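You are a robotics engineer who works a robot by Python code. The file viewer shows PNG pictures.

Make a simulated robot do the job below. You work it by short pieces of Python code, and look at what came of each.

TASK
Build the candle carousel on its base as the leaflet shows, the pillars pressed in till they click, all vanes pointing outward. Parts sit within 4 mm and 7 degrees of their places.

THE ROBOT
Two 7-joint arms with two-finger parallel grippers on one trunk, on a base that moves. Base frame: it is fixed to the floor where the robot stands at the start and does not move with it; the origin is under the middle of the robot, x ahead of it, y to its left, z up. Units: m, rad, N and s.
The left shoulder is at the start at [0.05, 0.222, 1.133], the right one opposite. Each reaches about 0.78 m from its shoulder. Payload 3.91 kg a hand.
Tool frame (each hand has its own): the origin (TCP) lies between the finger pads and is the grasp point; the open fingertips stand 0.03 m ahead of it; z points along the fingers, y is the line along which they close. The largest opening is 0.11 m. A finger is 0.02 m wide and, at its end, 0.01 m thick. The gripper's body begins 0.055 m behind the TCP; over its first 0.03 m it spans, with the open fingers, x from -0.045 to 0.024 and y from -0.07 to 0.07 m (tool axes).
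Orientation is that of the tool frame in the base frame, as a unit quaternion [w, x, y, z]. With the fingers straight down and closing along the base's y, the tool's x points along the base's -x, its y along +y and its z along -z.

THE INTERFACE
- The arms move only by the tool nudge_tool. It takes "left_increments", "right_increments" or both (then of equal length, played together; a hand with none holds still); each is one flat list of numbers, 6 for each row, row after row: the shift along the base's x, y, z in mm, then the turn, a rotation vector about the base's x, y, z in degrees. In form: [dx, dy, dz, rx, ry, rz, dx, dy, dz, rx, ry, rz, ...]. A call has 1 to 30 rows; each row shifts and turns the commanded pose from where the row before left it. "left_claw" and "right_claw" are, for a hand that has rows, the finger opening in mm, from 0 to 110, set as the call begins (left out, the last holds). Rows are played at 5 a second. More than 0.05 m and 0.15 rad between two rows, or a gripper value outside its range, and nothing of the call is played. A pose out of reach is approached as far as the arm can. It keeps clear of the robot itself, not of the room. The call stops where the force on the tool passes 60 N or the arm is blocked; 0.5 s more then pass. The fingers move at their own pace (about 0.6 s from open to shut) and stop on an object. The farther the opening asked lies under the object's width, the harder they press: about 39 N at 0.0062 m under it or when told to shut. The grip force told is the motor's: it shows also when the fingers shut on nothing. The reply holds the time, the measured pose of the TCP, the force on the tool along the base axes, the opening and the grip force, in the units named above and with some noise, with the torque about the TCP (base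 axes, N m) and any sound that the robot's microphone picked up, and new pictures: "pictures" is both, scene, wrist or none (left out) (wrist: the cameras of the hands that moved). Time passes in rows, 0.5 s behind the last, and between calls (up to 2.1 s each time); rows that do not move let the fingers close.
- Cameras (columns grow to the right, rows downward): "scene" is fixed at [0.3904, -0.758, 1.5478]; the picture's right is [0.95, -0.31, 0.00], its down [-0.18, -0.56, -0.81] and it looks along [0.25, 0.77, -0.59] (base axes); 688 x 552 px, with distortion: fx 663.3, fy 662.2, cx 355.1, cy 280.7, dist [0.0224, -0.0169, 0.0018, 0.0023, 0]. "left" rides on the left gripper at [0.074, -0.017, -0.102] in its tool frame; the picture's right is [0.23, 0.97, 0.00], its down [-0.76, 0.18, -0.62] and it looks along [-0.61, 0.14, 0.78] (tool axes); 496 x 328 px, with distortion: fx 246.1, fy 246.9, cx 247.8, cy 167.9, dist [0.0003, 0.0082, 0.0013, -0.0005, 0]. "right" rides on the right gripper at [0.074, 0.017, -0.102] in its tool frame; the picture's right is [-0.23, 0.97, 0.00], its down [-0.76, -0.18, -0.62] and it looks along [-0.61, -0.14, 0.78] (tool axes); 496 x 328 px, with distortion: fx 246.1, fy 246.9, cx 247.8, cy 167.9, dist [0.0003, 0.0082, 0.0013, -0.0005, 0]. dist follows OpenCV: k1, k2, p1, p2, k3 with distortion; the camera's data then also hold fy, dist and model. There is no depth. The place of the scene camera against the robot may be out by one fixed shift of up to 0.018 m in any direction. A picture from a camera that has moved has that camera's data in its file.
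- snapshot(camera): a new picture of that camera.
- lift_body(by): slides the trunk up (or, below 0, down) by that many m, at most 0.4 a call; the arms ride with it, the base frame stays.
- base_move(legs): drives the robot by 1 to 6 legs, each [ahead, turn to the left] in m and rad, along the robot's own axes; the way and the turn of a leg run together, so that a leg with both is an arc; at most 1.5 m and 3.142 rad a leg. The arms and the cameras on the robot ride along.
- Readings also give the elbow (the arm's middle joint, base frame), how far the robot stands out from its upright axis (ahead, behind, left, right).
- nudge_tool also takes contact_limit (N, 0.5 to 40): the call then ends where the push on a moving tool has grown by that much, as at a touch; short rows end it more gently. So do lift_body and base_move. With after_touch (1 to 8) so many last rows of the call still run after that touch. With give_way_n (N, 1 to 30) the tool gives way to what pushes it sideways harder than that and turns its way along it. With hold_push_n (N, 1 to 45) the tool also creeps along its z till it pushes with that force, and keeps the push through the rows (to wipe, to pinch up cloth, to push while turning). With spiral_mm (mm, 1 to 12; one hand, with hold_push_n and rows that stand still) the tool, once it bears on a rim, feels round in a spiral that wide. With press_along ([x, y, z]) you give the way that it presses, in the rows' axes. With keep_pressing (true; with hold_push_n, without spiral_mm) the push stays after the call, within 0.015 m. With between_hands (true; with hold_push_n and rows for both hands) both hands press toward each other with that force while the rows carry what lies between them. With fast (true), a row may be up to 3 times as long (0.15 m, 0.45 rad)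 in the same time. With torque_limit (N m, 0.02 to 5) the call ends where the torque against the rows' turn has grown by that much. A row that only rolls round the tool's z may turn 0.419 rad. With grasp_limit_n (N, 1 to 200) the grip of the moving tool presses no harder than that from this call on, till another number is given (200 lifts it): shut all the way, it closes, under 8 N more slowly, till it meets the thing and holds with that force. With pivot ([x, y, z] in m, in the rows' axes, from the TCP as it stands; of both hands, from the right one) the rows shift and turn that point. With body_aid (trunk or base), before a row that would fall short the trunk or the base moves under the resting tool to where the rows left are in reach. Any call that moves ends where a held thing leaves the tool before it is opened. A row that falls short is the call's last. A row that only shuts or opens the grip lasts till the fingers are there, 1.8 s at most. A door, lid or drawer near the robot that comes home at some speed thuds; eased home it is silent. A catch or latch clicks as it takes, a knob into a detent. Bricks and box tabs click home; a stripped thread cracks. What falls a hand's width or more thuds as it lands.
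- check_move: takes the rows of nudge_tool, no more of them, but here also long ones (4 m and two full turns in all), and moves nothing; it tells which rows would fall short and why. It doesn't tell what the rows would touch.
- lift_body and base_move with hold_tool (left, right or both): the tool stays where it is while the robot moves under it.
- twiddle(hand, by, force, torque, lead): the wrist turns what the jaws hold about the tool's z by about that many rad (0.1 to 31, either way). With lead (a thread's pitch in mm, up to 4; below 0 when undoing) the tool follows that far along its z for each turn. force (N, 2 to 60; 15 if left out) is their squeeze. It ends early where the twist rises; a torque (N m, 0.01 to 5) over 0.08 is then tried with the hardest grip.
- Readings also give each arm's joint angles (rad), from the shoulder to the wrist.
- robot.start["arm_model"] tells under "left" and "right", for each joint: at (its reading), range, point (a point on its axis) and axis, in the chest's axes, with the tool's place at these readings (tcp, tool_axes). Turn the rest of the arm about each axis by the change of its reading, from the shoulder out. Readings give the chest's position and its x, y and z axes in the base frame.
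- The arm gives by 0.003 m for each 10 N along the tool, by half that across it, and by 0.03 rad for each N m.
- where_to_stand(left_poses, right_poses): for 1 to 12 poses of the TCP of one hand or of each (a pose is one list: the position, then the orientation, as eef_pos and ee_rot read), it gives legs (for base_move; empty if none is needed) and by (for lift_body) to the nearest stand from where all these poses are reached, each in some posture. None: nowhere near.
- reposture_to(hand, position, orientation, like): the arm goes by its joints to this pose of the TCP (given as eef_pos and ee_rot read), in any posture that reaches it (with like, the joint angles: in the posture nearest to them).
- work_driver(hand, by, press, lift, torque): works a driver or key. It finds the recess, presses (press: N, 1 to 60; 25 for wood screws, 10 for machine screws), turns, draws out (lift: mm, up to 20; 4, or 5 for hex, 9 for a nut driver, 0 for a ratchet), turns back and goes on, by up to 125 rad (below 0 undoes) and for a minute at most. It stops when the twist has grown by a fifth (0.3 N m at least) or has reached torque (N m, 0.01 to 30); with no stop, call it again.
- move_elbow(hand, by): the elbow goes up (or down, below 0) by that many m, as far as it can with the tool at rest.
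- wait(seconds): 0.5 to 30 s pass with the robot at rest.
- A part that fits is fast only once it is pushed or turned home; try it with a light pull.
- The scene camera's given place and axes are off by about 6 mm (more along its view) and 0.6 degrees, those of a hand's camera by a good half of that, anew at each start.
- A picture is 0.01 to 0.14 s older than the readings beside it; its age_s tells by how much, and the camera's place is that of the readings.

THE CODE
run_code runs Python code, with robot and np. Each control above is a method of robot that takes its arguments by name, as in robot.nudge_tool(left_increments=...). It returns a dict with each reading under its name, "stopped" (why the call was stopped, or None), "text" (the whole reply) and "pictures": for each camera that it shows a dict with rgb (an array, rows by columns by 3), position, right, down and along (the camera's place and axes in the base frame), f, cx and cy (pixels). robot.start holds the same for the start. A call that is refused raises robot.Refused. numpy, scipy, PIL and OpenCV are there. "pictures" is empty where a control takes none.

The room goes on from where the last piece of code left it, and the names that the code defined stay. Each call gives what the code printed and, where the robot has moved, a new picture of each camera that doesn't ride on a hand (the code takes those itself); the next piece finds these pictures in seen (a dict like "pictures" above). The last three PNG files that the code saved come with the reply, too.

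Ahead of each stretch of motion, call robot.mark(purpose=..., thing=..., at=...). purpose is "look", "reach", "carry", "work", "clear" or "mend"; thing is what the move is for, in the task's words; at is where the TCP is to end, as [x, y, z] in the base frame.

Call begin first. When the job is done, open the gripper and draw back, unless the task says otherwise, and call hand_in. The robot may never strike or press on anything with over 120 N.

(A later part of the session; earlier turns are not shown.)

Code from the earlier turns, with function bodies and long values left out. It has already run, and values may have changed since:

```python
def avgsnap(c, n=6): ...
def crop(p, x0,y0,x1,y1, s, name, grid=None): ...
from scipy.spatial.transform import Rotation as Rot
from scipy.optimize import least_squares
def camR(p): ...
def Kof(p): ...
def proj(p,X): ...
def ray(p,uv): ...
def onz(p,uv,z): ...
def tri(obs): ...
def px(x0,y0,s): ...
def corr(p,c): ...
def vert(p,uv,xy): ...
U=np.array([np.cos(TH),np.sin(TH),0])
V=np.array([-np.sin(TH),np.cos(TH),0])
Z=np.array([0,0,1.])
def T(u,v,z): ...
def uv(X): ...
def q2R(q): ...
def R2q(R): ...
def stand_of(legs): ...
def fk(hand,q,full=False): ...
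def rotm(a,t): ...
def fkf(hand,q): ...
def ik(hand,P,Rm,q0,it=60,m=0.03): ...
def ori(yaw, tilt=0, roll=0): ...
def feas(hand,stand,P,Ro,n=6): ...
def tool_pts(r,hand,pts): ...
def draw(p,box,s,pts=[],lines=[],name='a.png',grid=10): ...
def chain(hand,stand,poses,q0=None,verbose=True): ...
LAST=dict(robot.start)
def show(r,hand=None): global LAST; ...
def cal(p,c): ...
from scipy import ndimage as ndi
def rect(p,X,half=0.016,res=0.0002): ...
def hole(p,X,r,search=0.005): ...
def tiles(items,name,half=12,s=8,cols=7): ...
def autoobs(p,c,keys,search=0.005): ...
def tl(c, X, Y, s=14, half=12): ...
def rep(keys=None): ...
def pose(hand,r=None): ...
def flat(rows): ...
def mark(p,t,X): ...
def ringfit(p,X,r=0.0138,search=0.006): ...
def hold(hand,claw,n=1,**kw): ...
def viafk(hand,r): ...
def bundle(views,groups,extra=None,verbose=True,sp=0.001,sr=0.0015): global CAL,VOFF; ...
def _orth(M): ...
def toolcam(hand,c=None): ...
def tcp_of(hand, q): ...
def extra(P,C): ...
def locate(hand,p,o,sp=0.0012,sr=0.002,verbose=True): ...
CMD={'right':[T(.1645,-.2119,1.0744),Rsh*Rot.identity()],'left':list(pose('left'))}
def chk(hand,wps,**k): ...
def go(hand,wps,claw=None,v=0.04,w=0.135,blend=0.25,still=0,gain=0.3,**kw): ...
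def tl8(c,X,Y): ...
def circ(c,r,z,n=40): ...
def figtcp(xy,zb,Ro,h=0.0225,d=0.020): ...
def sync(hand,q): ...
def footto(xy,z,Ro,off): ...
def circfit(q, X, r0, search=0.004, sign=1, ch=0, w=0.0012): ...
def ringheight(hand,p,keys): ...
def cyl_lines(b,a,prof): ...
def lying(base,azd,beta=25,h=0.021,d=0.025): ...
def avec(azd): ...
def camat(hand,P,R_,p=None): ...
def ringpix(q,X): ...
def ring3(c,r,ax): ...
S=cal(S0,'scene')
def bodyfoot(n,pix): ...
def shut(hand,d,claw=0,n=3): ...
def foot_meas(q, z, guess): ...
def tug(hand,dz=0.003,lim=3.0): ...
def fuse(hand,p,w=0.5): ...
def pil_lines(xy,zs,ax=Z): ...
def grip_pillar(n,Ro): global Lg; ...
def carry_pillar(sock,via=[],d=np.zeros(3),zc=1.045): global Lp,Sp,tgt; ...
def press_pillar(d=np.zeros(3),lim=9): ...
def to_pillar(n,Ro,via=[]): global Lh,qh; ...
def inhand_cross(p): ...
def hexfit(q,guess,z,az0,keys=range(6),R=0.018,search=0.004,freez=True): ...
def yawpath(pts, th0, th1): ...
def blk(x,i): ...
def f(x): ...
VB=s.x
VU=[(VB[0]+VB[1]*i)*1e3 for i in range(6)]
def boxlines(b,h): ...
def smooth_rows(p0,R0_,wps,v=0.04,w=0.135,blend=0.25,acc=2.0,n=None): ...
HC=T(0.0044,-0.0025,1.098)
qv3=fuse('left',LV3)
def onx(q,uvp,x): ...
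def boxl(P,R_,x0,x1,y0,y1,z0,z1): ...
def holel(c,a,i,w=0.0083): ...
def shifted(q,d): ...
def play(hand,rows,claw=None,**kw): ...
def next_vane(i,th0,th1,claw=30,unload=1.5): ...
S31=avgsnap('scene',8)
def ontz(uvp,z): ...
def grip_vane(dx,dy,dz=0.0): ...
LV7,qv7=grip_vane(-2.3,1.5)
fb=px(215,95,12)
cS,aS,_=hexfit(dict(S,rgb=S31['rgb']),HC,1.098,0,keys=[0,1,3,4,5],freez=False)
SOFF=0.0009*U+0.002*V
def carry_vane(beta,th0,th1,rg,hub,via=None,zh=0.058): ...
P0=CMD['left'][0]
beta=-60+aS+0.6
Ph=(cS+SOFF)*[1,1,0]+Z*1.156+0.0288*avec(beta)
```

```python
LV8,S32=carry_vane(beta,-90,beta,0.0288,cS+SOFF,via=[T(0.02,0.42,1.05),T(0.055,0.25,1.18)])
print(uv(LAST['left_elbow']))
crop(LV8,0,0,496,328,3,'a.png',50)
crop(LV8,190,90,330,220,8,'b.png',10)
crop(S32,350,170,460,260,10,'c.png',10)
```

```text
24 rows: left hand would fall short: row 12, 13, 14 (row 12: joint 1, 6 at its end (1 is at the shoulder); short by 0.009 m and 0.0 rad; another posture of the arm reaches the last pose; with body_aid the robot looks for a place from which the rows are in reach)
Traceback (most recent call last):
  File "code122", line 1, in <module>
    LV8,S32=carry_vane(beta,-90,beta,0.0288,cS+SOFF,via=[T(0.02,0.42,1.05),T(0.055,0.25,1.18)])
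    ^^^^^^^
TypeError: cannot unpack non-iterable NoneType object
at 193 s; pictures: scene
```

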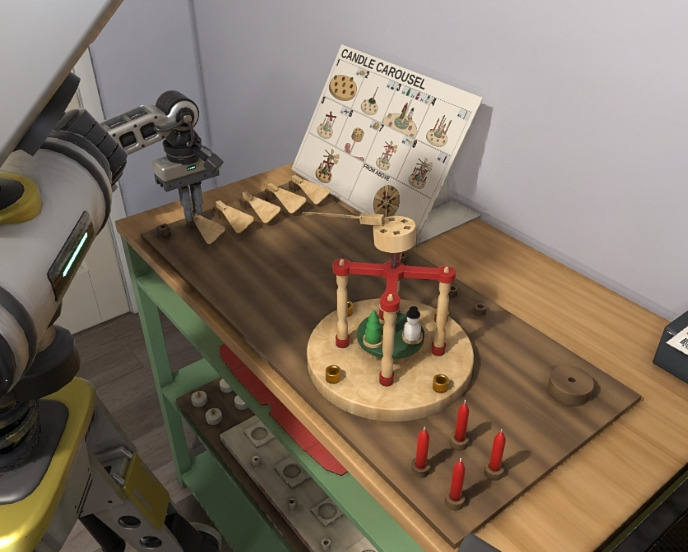

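```python
from scipy.spatial import cKDTree
def vane_pts():
    p=[[x,y,z] for x in np.linspace(-4,27,6) for y in (-5,5) for z in (0,12)]+[[x,y,z] for x in (-4,4) for y in (-4,4) for z in (-9,-18)]
    for x in np.linspace(24,114,14):
        hw_=8+(x-24)/90*19
        for s_ in np.linspace(-1,1,7):
            for dz in (-3,3): p.append([x,s_*hw_*0.87,7+s_*hw_*0.5+dz])   # +y (left of outward) is the high edge
    return np.array(p)/1e3
VP=vane_pts()
def placed_pts(betas,c=None):
    c=HC if c is None else c; out=[np.array(circ(c,0.027,1.098))]
    for b in betas: out.append(c+0.018*avec(b)+VP[:,:1]*avec(b)+VP[:,1:2]*avec(b+90)+VP[:,2:]*Z)
    return np.vstack(out)
def held_pts(side):   # side=+1: blade toward tool +x
    return np.c_[side*(VP[:,0]-0.0108),-side*VP[:,1],0.032-VP[:,2]]
FP=np.array([[x,y,z] for x in (-10,10) for y in (-15,-5,5,15) for z in (30,15,0)])/1e3
def clearance(wp,pts,obst,skip=2,P0=None):
    P,R_=CMD['left']; P=P.copy() if P0 is None else P0.copy(); rows=smooth_rows(P,R_,wp); tr=cKDTree(obst); out=[]
    for row in rows:
        for k in range(3):
            P=P+row[:3]/3e3; R_=Rot.from_rotvec(np.radians(row[3:])/3)*R_
            out.append(tr.query(P+R_.apply(pts))[0].min())
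    return np.round(np.array(out).reshape(-1,3).min(1)*1e3).astype(int)
def carry_wp(beta,th0,th1,rg,hub,via,zh=0.058):
    P0=CMD['left'][0]; Ph=hub*[1,1,0]+Z*(1.098+zh)+rg*avec(beta); l2=P0+Z*0.05
    return [(P0+Z*0.024,None,0.01),(l2,None,0.025)]+yawpath([l2]+via+[Ph+Z*0.016],th0,th1)+[(Ph,None,0.012)]
for via in ([T(0.03,0.42,1.04),T(0.06,0.15,1.18)],[T(0.04,0.40,1.05),T(0.08,0.19,1.175)],[T(0.06,0.42,1.05),T(0.11,0.22,1.175)],[T(0.0,0.42,1.03),T(0.04,0.15,1.18)]):
    wp=carry_wp(beta,-90,beta,0.0288,cS+SOFF,via); chk('left',wp); print(clearance(wp,np.r_[held_pts(1),FP],placed_pts([120])))
```

```text
23 rows: every row is in reach
[354 350 346 337 316 287 258 228 196 163 134 111 101  96  84  69  58  49  36  17  17  14  11]
24 rows: every row is in reach
[354 351 346 338 320 291 263 234 206 179 152 132 120 118 114  95  74  58  48  32  17  18  14  11]
24 rows: every row is in reach
[354 350 346 337 318 293 268 243 220 196 173 157 151 151 139 114  88  69  54  36  19  18  14  11]
23 rows: every row is in reach
[354 351 346 338 317 284 251 217 182 147 115  89  77  74  71  56  47  43  34  15  16  14  11]
at 193 s; pictures: scene
```

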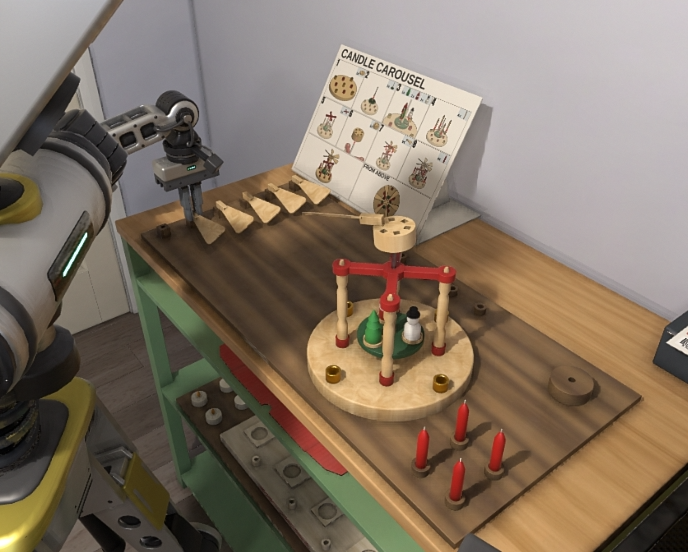

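```python
LV8,S32=carry_vane(beta,-90,beta,0.0288,cS+SOFF,via=[T(0.04,0.40,1.05),T(0.08,0.19,1.175)])
print(uv(LAST['left_elbow']))
crop(LV8,0,0,496,328,3,'a.png',50)
crop(LV8,190,90,330,220,8,'b.png',10)
crop(S32,350,170,460,260,10,'c.png',10)
```

```text
24 rows: every row is in reach
t 198.1 stopped: None
  left uvz [ 0.0189 -0.0232  1.1549] F [-0.6, 0.6, -0.1] T [0.02, -0.01, 0.0] w 0.0088 gf 38.9 q [-0.887, 2.529, 1.065, 1.536, -1.025, 1.527, 0.382]
  >> ["left joints allow a turn about the tool's z of: [3.491, -2.618]"]
  off mm [ 1.2  0.9 -1.1] deg [-0.15 -0.07  0.23]
[-0.0473  0.259   1.3439]
at 198 s; pictures: scene, a.png, b.png, c.png
```

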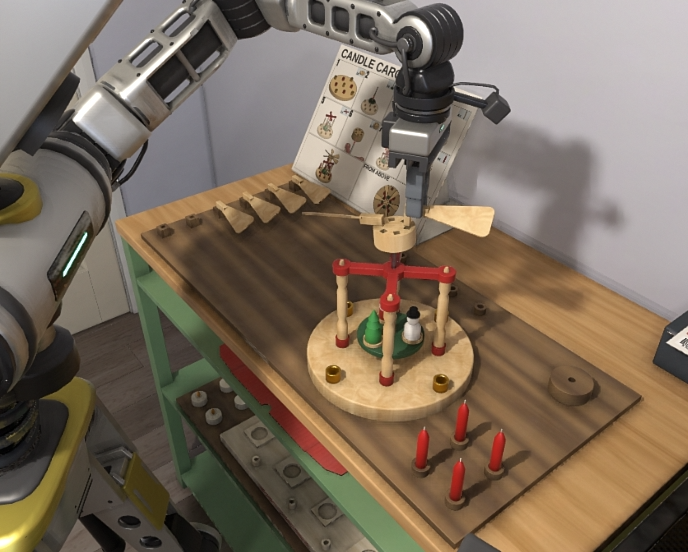

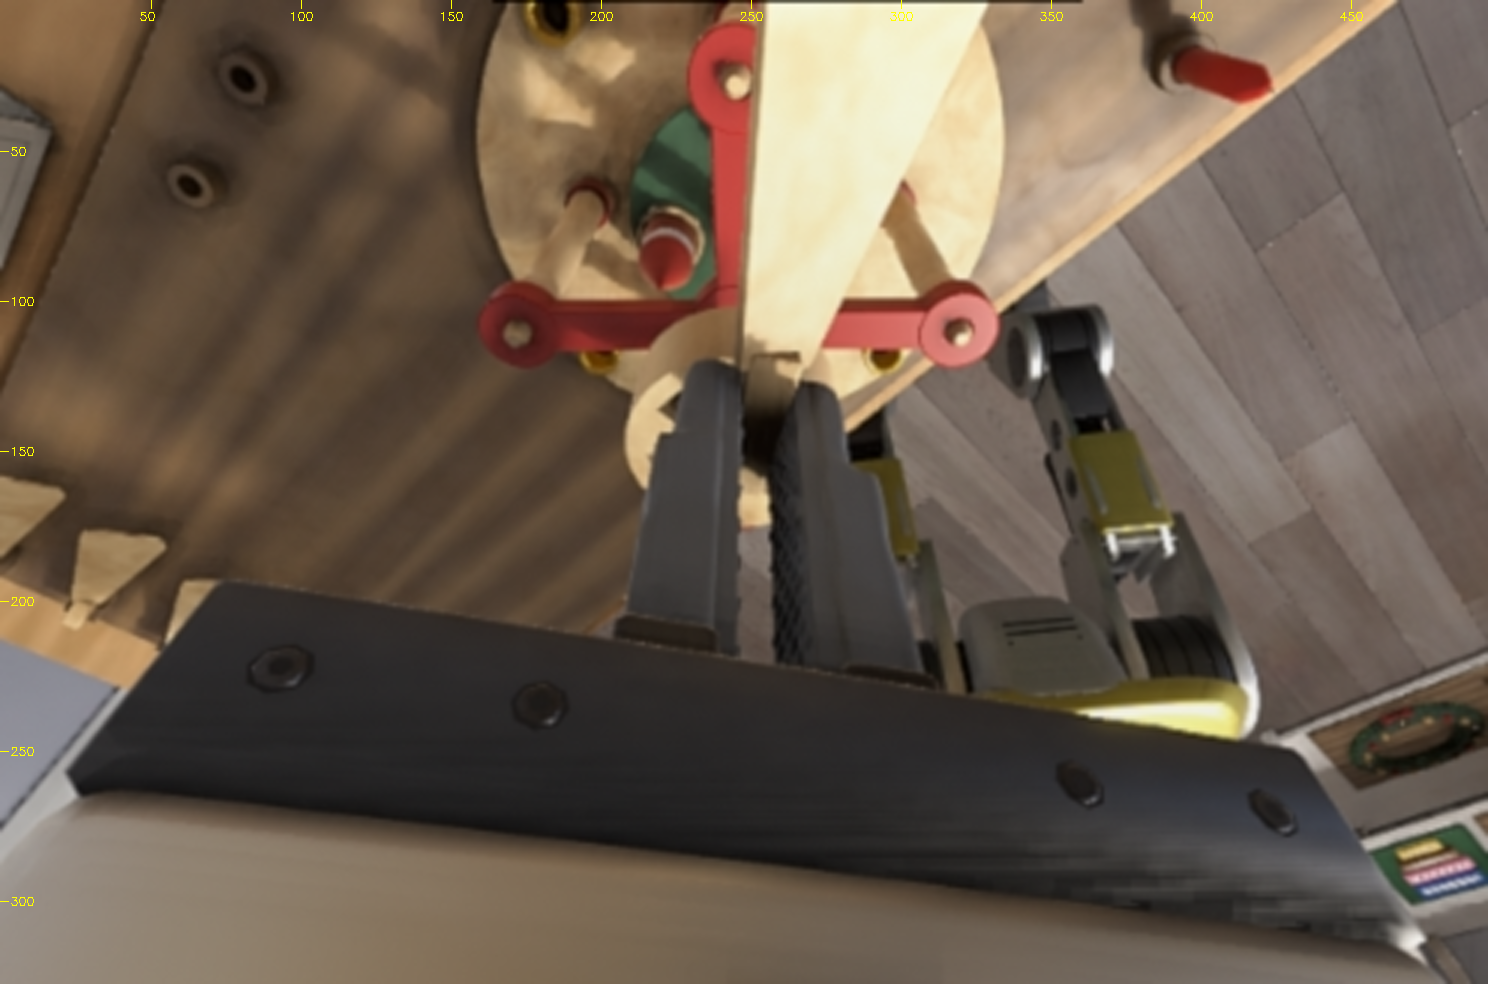

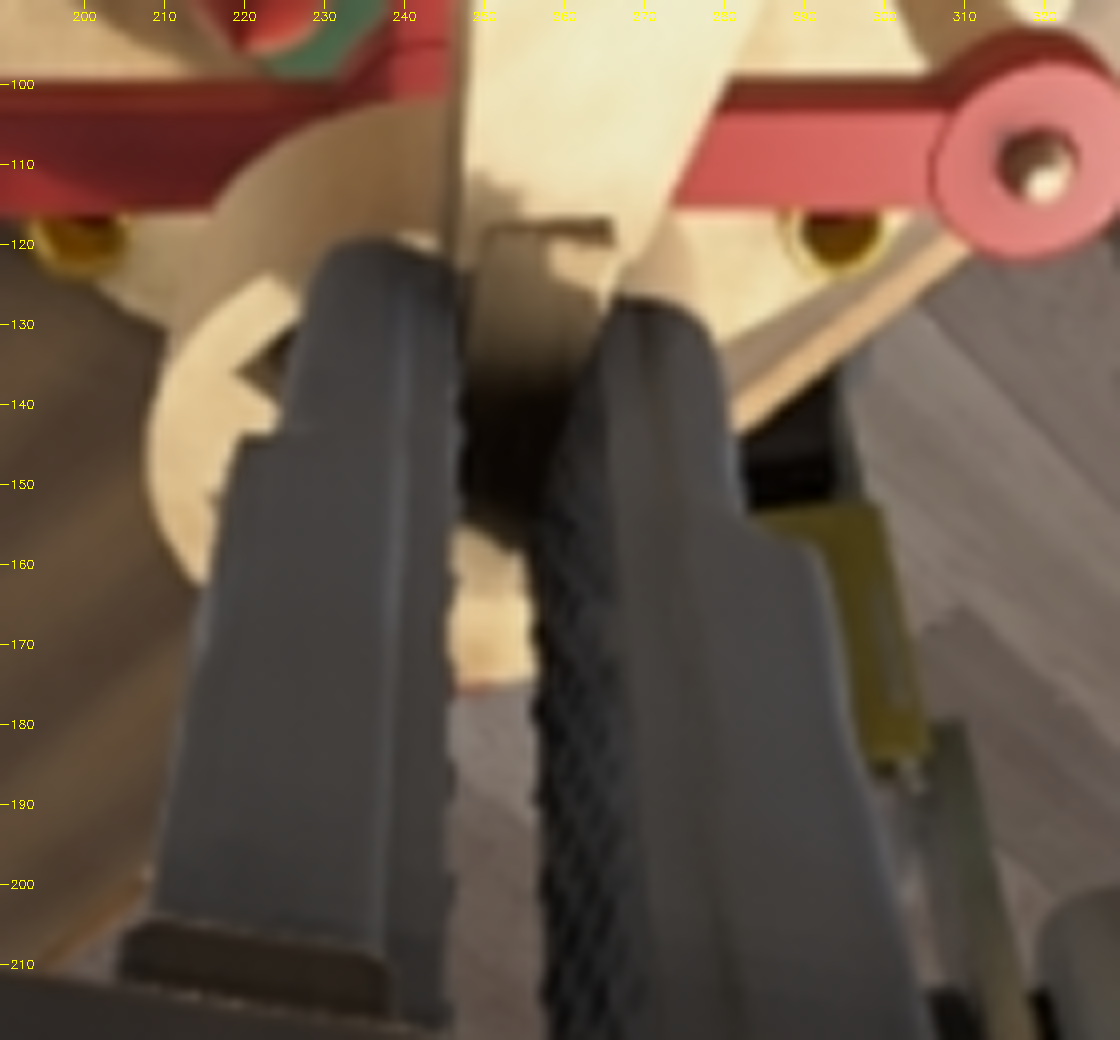

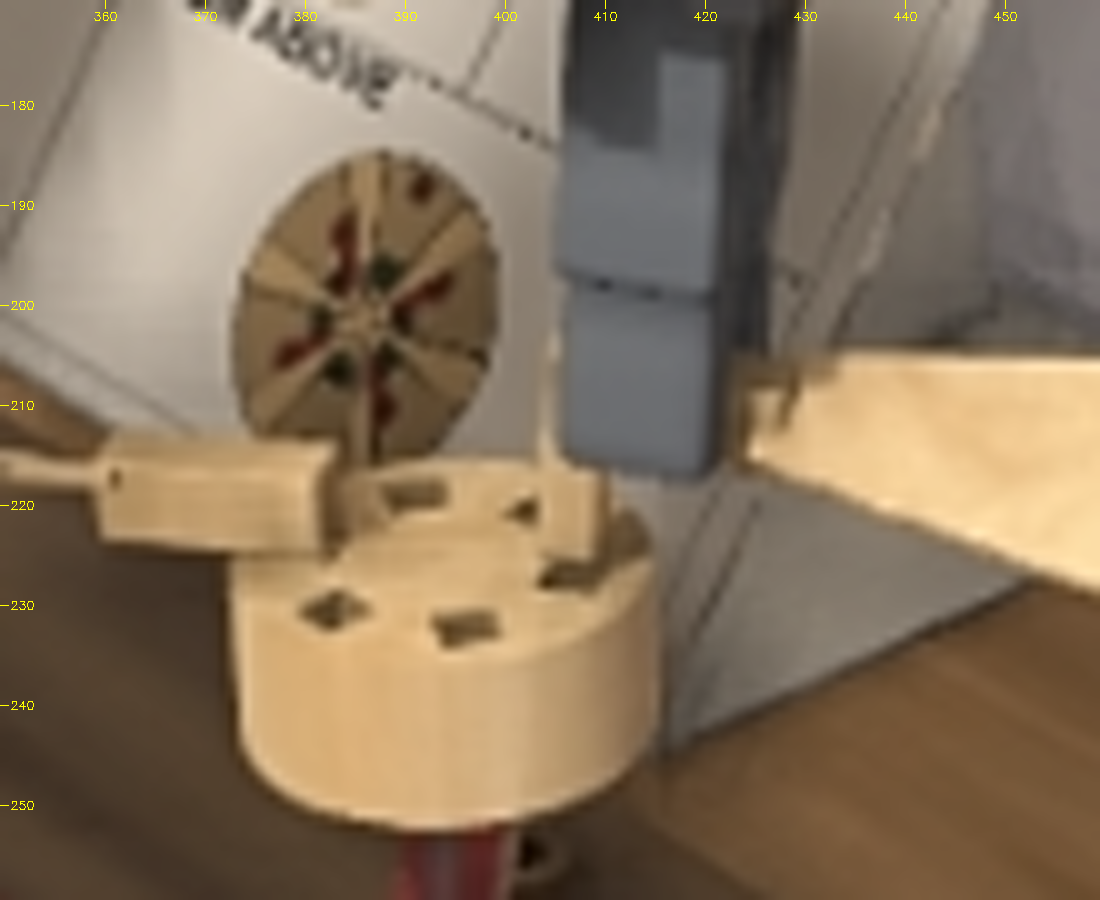

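```python
qv8=fuse('left',LV8); Pc,Rc=CMD['left']
def edgefit(views,model,x0,scale,prior=None,search=2.5,iters=4,verbose=True):
    # model(x)-> list of (view index, Nx3 polyline points); pulls each point to the strongest colour edge along its normal
    x=np.array(x0,float); scale=np.array(scale,float); prior=scale*3 if prior is None else np.array(prior,float)
    lin=[(np.clip(v['rgb'],0,255)/255.)**1.0 for v in views]
    for it_ in range(iters):
        obs=[]
        for k,(vi,X) in enumerate(model(x)):
            a=proj(views[vi],X); t_=np.gradient(a,axis=0); t_/=np.linalg.norm(t_,axis=1,keepdims=True); n_=np.c_[-t_[:,1],t_[:,0]]
            sr=search if it_<2 else min(search,1.5)
            s_=np.arange(-sr-0.6,sr+0.61,0.1); pts=a[:,None]+n_[:,None]*s_[None,:,None]
            g=np.stack([np.mean([ndi.map_coordinates(lin[vi][...,c],[pts[...,1]+o*t_[:,None,1],pts[...,0]+o*t_[:,None,0]],order=3,mode='nearest') for o in (-0.5,0,0.5)],0) for c in range(3)],-1)
            d_=np.linalg.norm(g[:,12:]-g[:,:-12],axis=-1); j=d_.argmax(1); okk=(j>0)&(j<d_.shape[1]-1)&(d_.max(1)>0.03)
            obs.append((a+n_*s_[j+6][:,None],n_,okk,np.minimum(1,d_.max(1)/0.12)))
        def f(y):
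            return np.concatenate([(((proj(views[vi],X)-o[0])*o[1]).sum(1)*o[3])[o[2]]/0.3 for (vi,X),o in zip(model(y),obs)]+[(y-np.array(x0))/prior])
        s=least_squares(f,x,x_scale=scale,loss='soft_l1',f_scale=1.0); x=s.x
    if verbose: print('rms px',np.round(np.sqrt(np.mean(s.fun**2))*0.3,2),'n',len(s.fun))
    return x
def hubframe(x):
    c=T(x[0]/1e3,x[1]/1e3,x[2]/1e3); Rt=Rot.from_rotvec(np.radians(x[3])*U+np.radians(x[4])*V); return c,Rt
def hubarc(x,a0,a1,dz=0,r=0.0273,n=None):
    c,Rt=hubframe(x); n=n or max(4,int(abs(a1-a0)/5)); return c+Rt.apply([r*avec(a)+dz*Z for a in np.linspace(a0,a1,n)])
def hubhole(x,i,w=0.0083):
    c,Rt=hubframe(x); return c+Rt.apply(np.array(holel(np.zeros(3),x[5],i,w)))
def holeedges(x,i,w=0.0083):
    h=hubhole(x,i,w); return [np.linspace(h[k],h[k+1],7)[2:-2] for k in range(4)]
# calibrate the rim radius on the clear picture LV3
xh=edgefit([qv3],lambda x:[(0,hubarc(x,-200,20,r=x[6]/1e3))]+[(0,e) for i in (0,1,3,4,5) for e in holeedges(x,i,x[7]/1e3)],[3.9,-1.6,1098.5,0,0,0.2,27.3,8.3],[1]*8)
print(np.round(xh,2))
Sq31=shifted(dict(S,rgb=S31['rgb']),SOFF); Sq32=shifted(dict(S,rgb=S32['rgb']),SOFF)
x0=[*(uv(cS+SOFF)[:2]*1e3),1098,-2.5,-1.5,0.9]
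ln=[hubarc(x0,0,360),hubarc(x0,0,360,-0.0235)]+[hubhole(x0,i) for i in range(6)]
draw(Sq31,(365,205,425,260),16,lines=ln,name='a.png')
draw(qv8,(195,95,295,185),10,lines=ln,name='b.png')
```

```text
fused [  18.6  -23.5 1154.9]
rms px 0.21 n 108
[   4.07   -1.61 1099.52   -0.22   -0.42    0.19   27.58    8.06]
at 198 s; pictures: a.png, b.png
```

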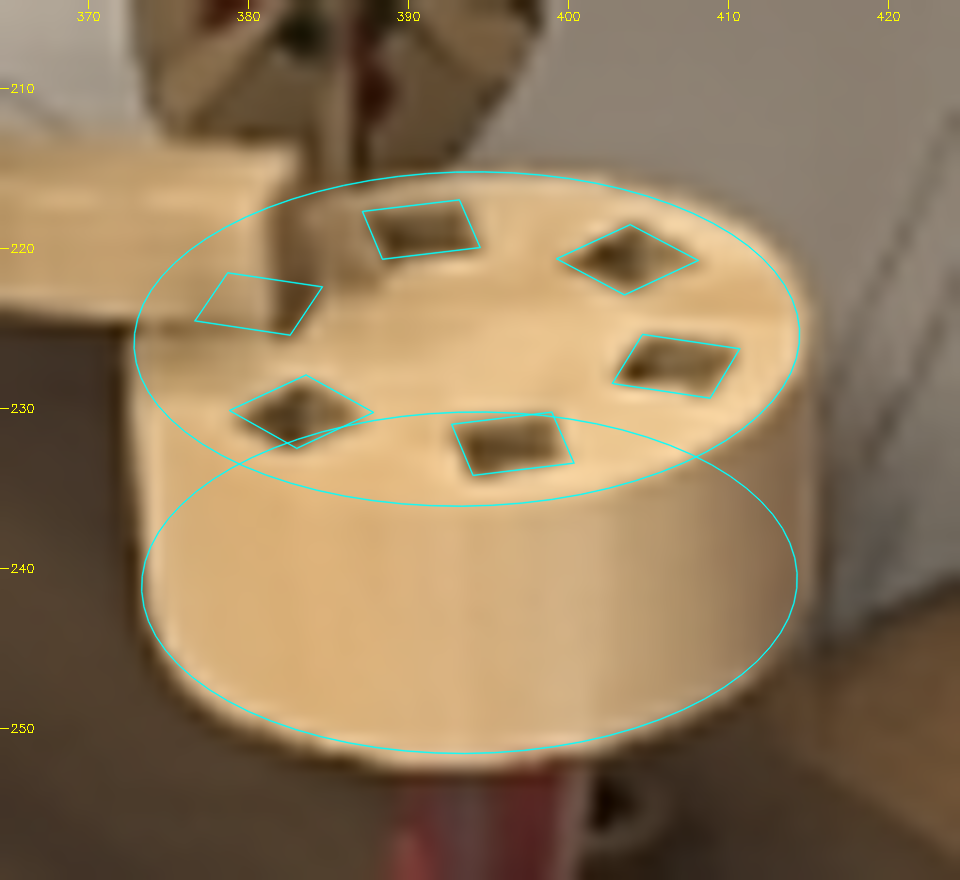

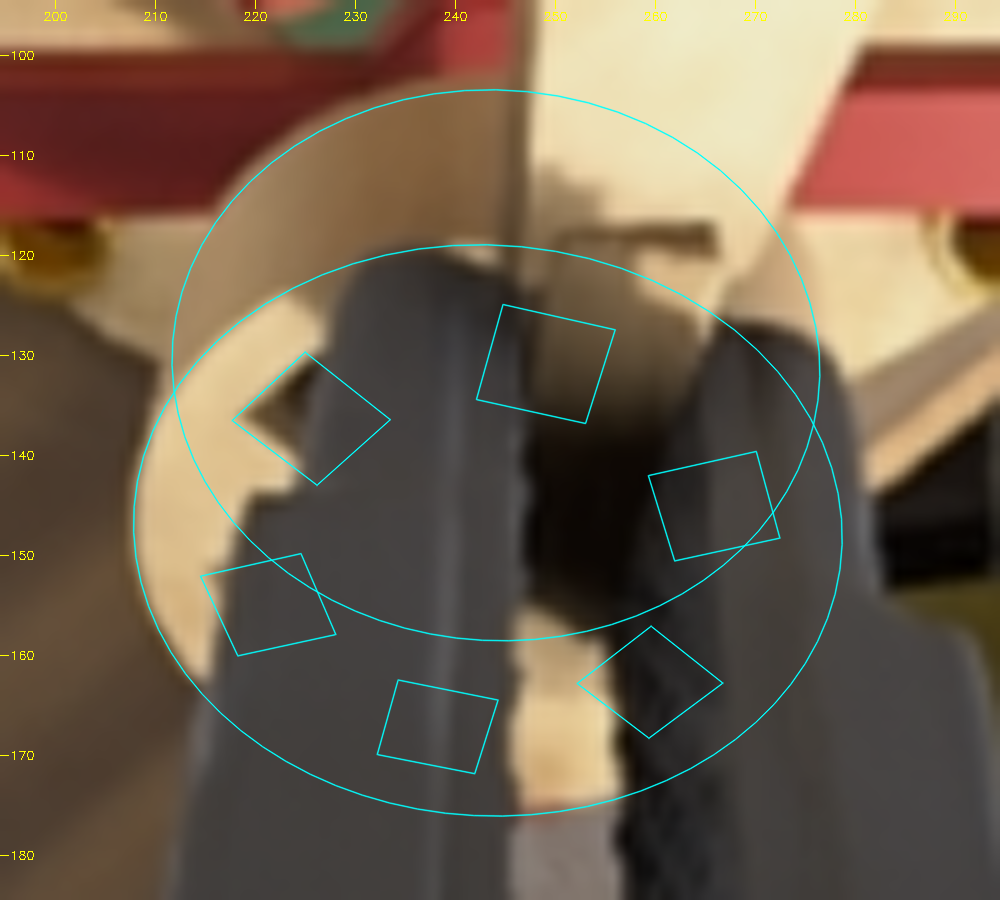

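```python
def sview(X,x):   # scene camera with a free 2-D offset (mm)
    return X+(x[0]*S['right']+x[1]*S['down'])/1e3
def model(x):
    r_=x[6]/1e3; h_=x[7]/1e3; so=x[8:10]
    m=[(0,hubarc(x,-5,62,r=r_)),(0,hubarc(x,130,150,r=r_,n=4)),(0,hubarc(x,-55,10,-h_,r=r_)),(0,hubarc(x,-150,-120,-h_,r=r_))]
    m+=[(0,np.linspace(*hubhole(x,0,0.0081)[k:k+2],8)[a:b]) for k,a,b in [(0,1,5),(3,3,7)]]
    m+=[(1,sview(hubarc(x,-30,50,r=r_),so)),(1,sview(hubarc(x,-205,-55,-h_,r=r_),so))]
    m+=[(1,sview(e,so)) for i in (0,1,3,4,5) for e in holeedges(x,i,0.0081)]
    return m
xh2=edgefit([qv8,Sq31],model,[*x0,27.7,24,0,0],[1]*10,prior=[3,3,1,3,3,3,0.3,1,1.5,1.5],search=2.0); print(np.round(xh2,2))
hole_=hubhole(xh2,5)[:4].mean(0); print('hole in tool',np.round(Rc.inv().apply(hole_-Pc)*1e3,2))
Sq=shifted(Sq32,-(xh2[8]*S['right']+xh2[9]*S['down'])/1e3)
ln=[hubarc(xh2,0,360,r=xh2[6]/1e3),hubarc(xh2,0,360,-xh2[7]/1e3,r=xh2[6]/1e3)]+[hubhole(xh2,i) for i in range(6)]
pg=boxl(Pc,Rc,-13.9,-6.1,-3.9,3.9,32.8,50.6)
draw(Sq,(385,195,435,240),22,lines=ln+pg,name='a.png'); crop(S32,385,195,435,240,22,'c.png',10)
draw(qv8,(195,95,295,185),10,lines=ln+pg,name='b.png')
```

```text
rms px 0.18 n 153
[   2.48   -0.14 1098.09   -4.37   -2.96   -0.12   27.77   24.05   -0.17   -0.  ]
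hole in tool [-10.51   1.92  55.13]
at 198 s; pictures: a.png, c.png, b.png
```

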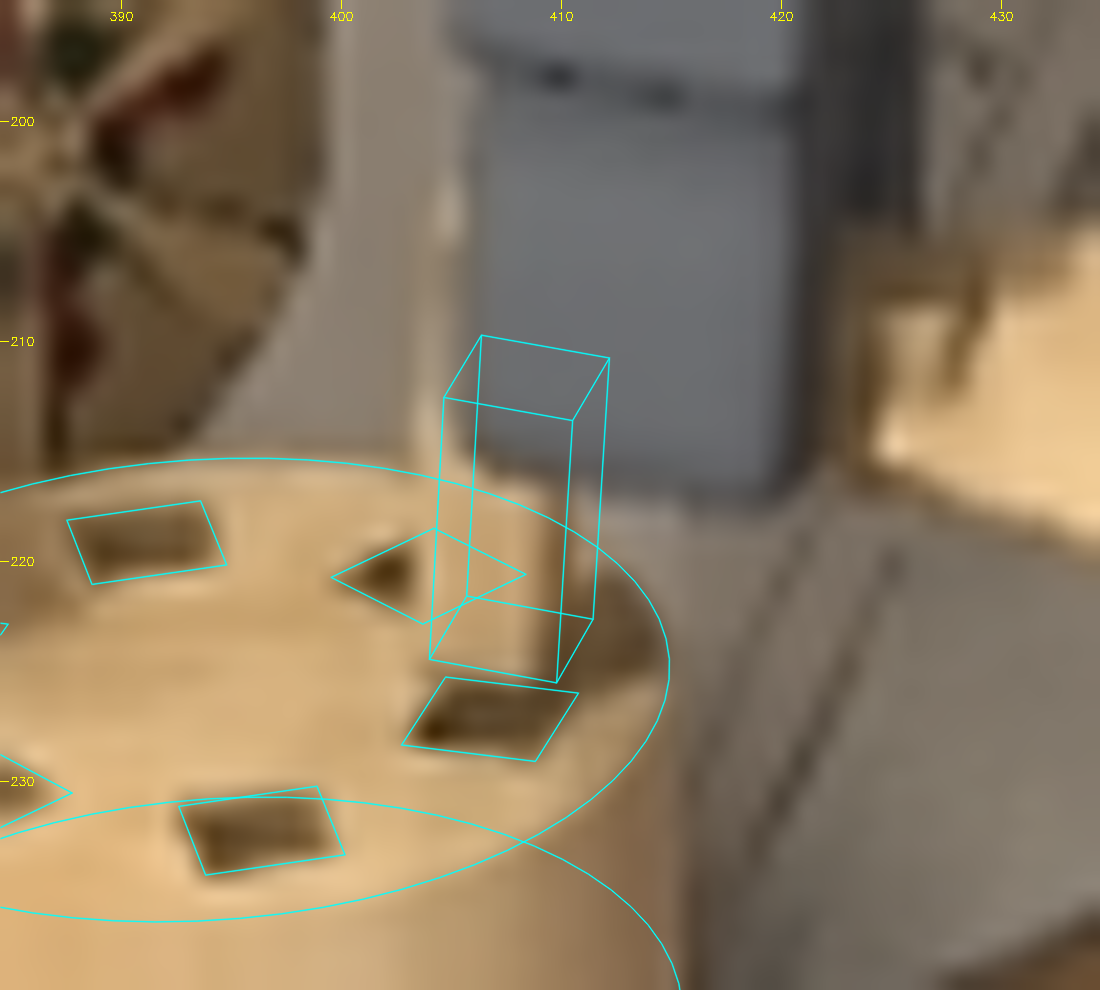

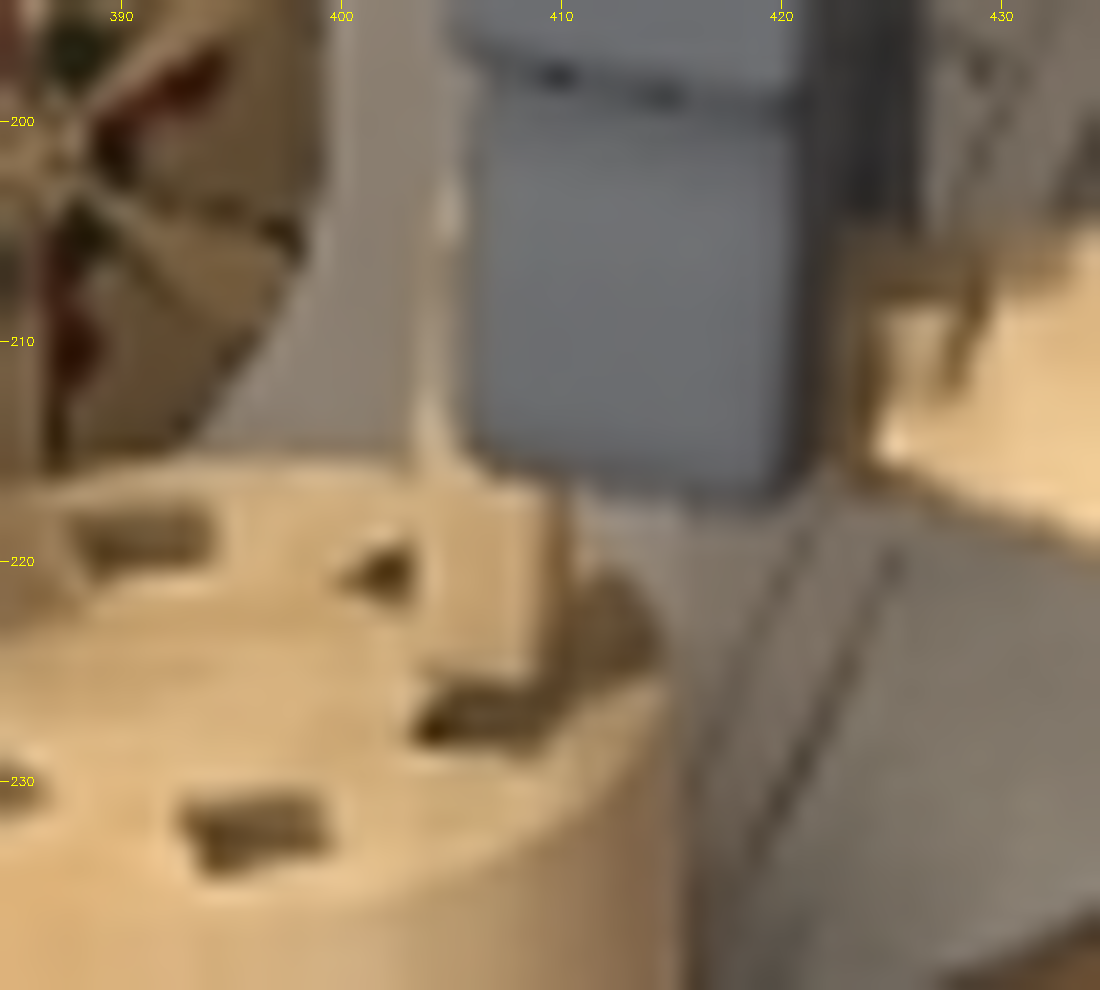

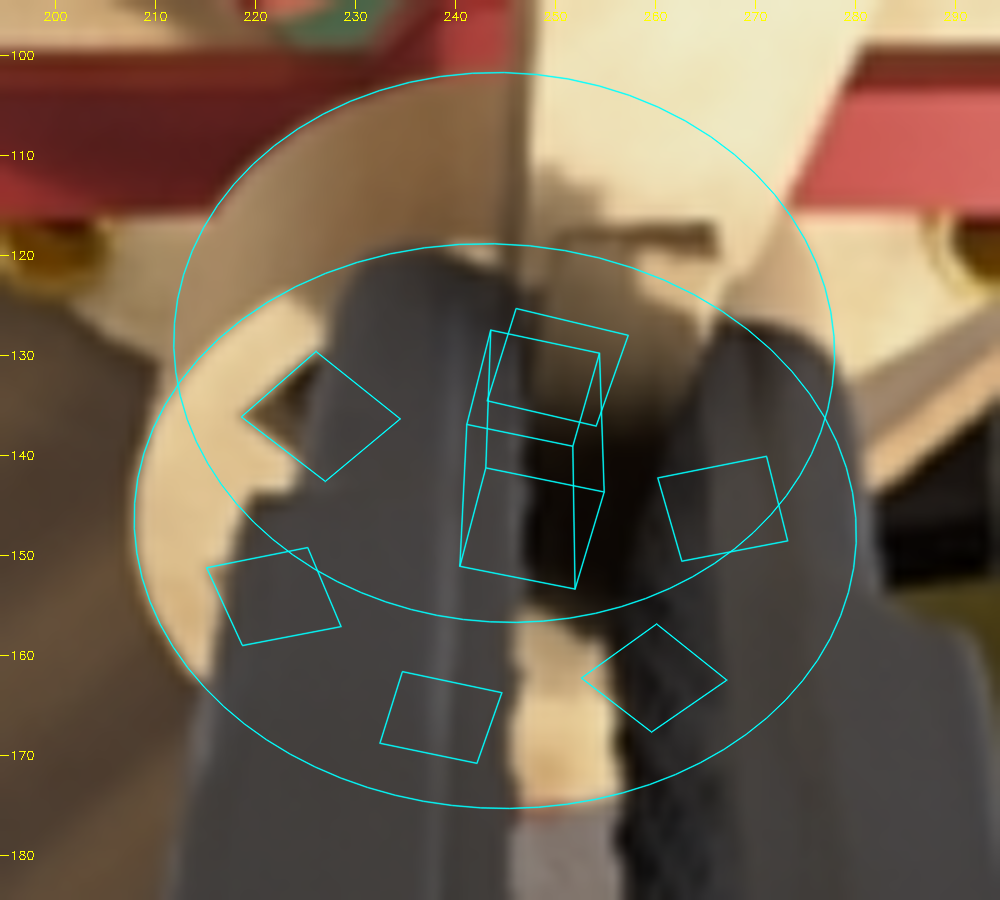

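```python
def insert(dx,dy,gap,follow=(0,0),lim=4,depth=19.5,dyaw=0):
    Pc,Rc=CMD['left']; d=Rc.apply([dx/1e3,dy/1e3,0]); d[2]=0; f_=Rc.apply([follow[0]/1e3,follow[1]/1e3,0]); f_[2]=0
    Rn=Rot.from_rotvec(Z*np.radians(dyaw))*Rc
    P1=Pc+d-Z*max(0.0003,(gap-3)/1e3); P2=Pc+d-Z*(gap+3)/1e3; P3=Pc+d+f_-Z*(gap+12)/1e3; Pe=Pc+d+f_-Z*(gap+depth+1.5)/1e3
    mark('carry','vane',Pe)
    r=go('left',[(P1,Rn,0.0015),(P2,None,0.002),(P3,None,0.0035),(Pe,None,0.003)],contact_limit=lim,blend=0.1)
    print('went down',np.round((Pc[2]-pose('left')[0][2])*1e3,1),'of',gap+18)
    return avgsnap('left',8),avgsnap('scene',8)
LV9,S33=insert(0.3,1.65,4.5,follow=(1.2,0))
crop(LV9,190,90,330,220,8,'b.png',10)
crop(S33,350,170,460,260,10,'c.png',10)
```

```text
t 201.5 stopped: stopped in row 13 (left hand): the force on the tool changed by as much as was asked; the commanded pose now lies on the row's line, as far along as the tool got
  left uvz [ 0.018  -0.0263  1.1297] F [-0.3, 0.0, 0.8] T [0.02, 0.01, 0.01] w 0.0088 gf 39.0 q [-0.913, 2.529, 1.038, 1.569, -1.042, 1.47, 0.398]
  >> ["left joints allow a turn about the tool's z of: [3.491, -2.618]", "stopped in row 13 (left hand): the force on the tool changed by as much as was asked; the commanded pose now lies on the row's line, as far along as the tool got"]
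  off mm [ 0.  -0.6  0.3] deg [-0.03 -0.04 -0.1 ]
went down 25.2 of 22.5
at 202 s; pictures: scene, b.png, c.png
```

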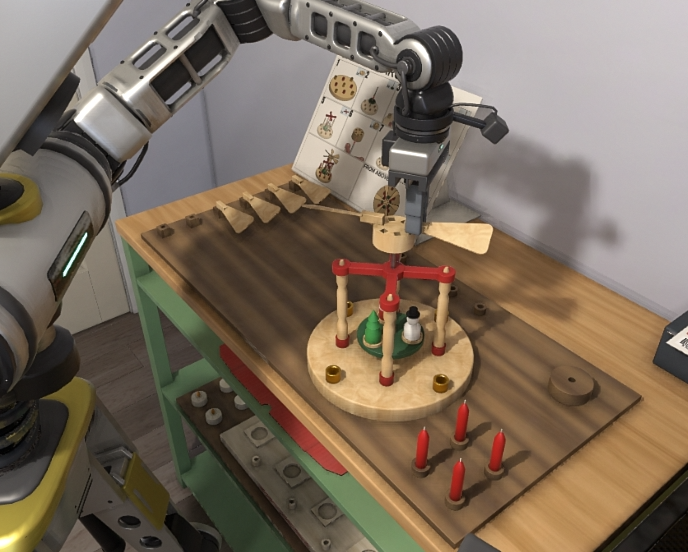

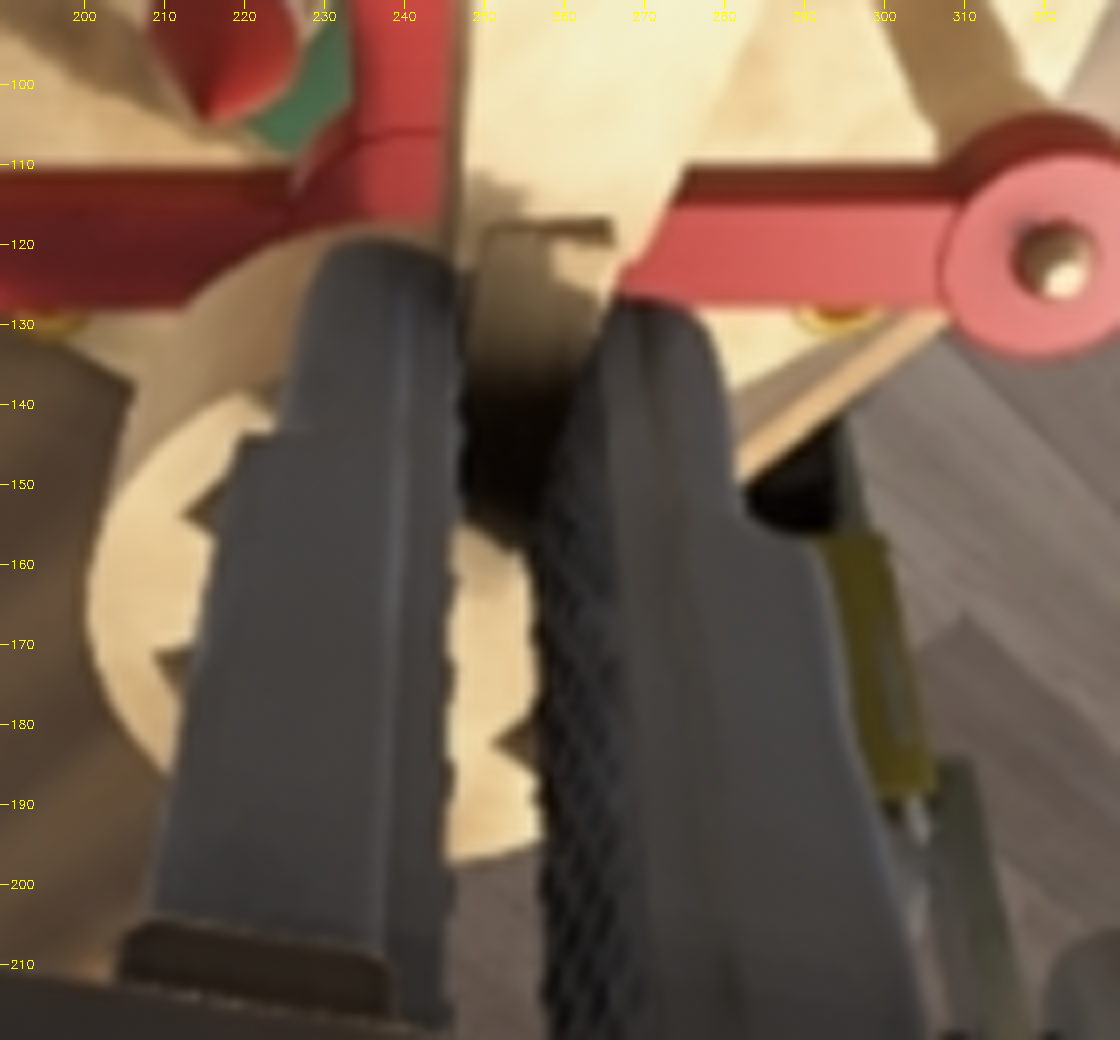

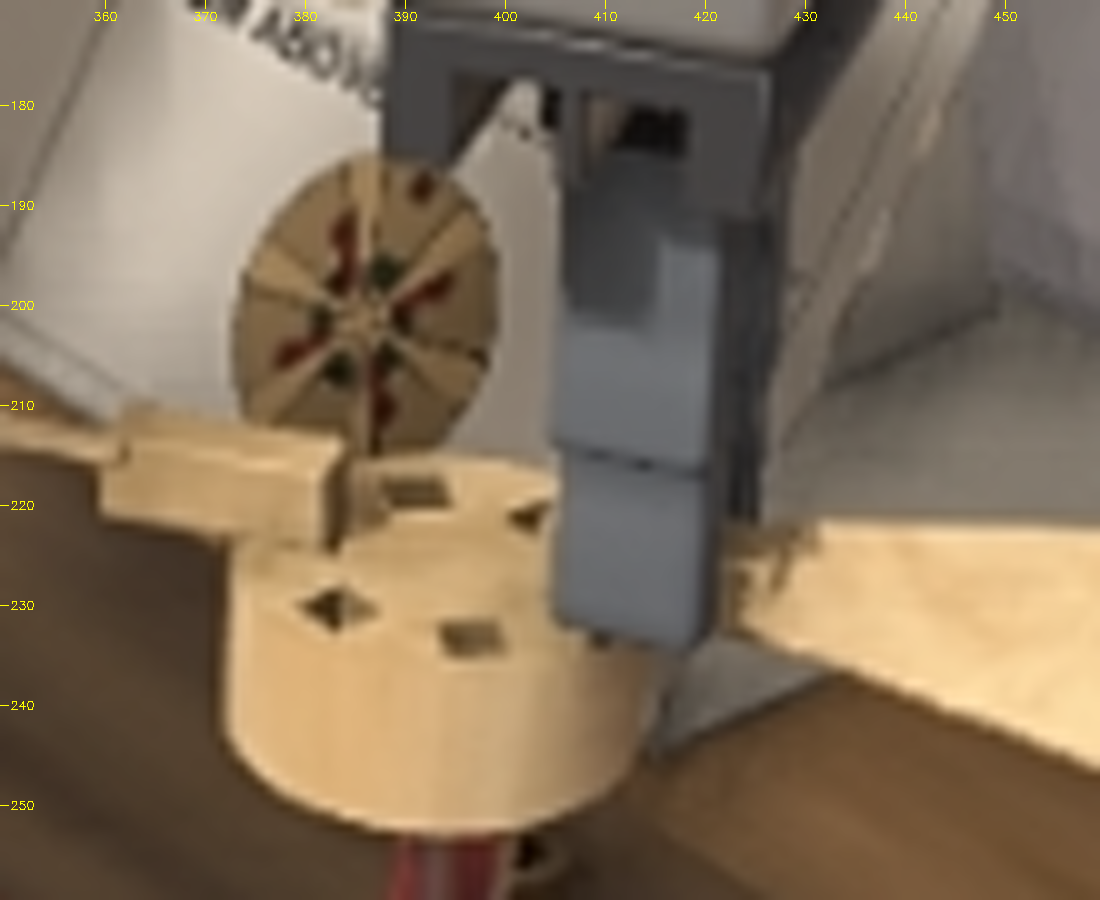

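```python
def next_vane(i,th0,th1,claw=30,rel=None,unload=0.5,via=None):
    P0,R0_=CMD['left']; P0=P0+Z*unload/1e3
    Pg=T(VU[i]/1e3,0.5295,0.9155); up_=P0+Z*0.048
    via=via or [T(max(0.07,(uv(P0)[0]+VU[i]/1e3)/2),0.20,1.17)]
    wp=[(up_,None,0.02)]+yawpath([up_]+via+[Pg+Z*0.07-V*0.02],th0,th1)+[(Pg+Z*0.03,None,0.03),(Pg,None,0.015)]
    old=CMD['left'][0]; CMD['left'][0]=P0
    if not chk('left',wp): CMD['left'][0]=old; return None
    print('clear',clearance(wp,FP*[1,1.4,1],placed_pts(PLACED)))
    mark('clear','vane',up_)
    r=play('left',[[0,0,unload,0,0,0],[0]*6],claw=rel or claw)
    mark('reach','next vane',Pg)
    if rel:
        rows=smooth_rows(P0,R0_,wp); k=int(np.argmax(np.cumsum(rows[:,2])>44))+1
        r=play('left',rows[:k]); r=play('left',rows[k:],claw=claw); CMD['left']=[pose('left')[0],wp[-3][1]]
    else: r=go('left',wp)
    L_=avgsnap('left',8); q=fuse('left',L_); return L_,q
PLACED=[120,-60]
LV10,qv10=next_vane(2,-58.5,-90)
draw(qv10,(190,80,330,200),8,lines=boxlines(blk(VB,2),0),name='a.png')
crop(LV10,190,80,330,200,8,'b.png',10)
S34=avgsnap('scene',8); crop(S34,290,170,510,300,6,'c.png',10)
```

```text
23 rows: every row is in reach
clear [  4   2  15  31  36  44  62  81 100 115 132 154 181 210 242 276 312 348 382 408 422 429 432]
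t 202.1 stopped: None
  left uvz [ 0.0179 -0.0262  1.1296] F [-0.5, -1.1, 0.4] T [0.01, 0.0, 0.0] w 0.0299 gf 0.0 q [-0.913, 2.529, 1.038, 1.569, -1.042, 1.47, 0.398]
  >> ["left joints allow a turn about the tool's z of: [3.491, -2.618]"]
t 207.1 stopped: None
  left uvz [0.0125 0.5312 0.9152] F [0.3, 0.4, 0.7] T [-0.02, 0.0, 0.01] w 0.0299 gf 0.0 q [-0.934, 0.866, 1.155, 1.634, -1.967, 1.688, -1.517]
  >> ["left joints allow a turn about the tool's z of: [1.396, -4.712]"]
  off mm [-0.8  1.7 -0.3] deg [0.16 0.03 0.08]
fused [ 12.8 530.8 915.6]
at 207 s; pictures: scene, a.png, b.png, c.png
```

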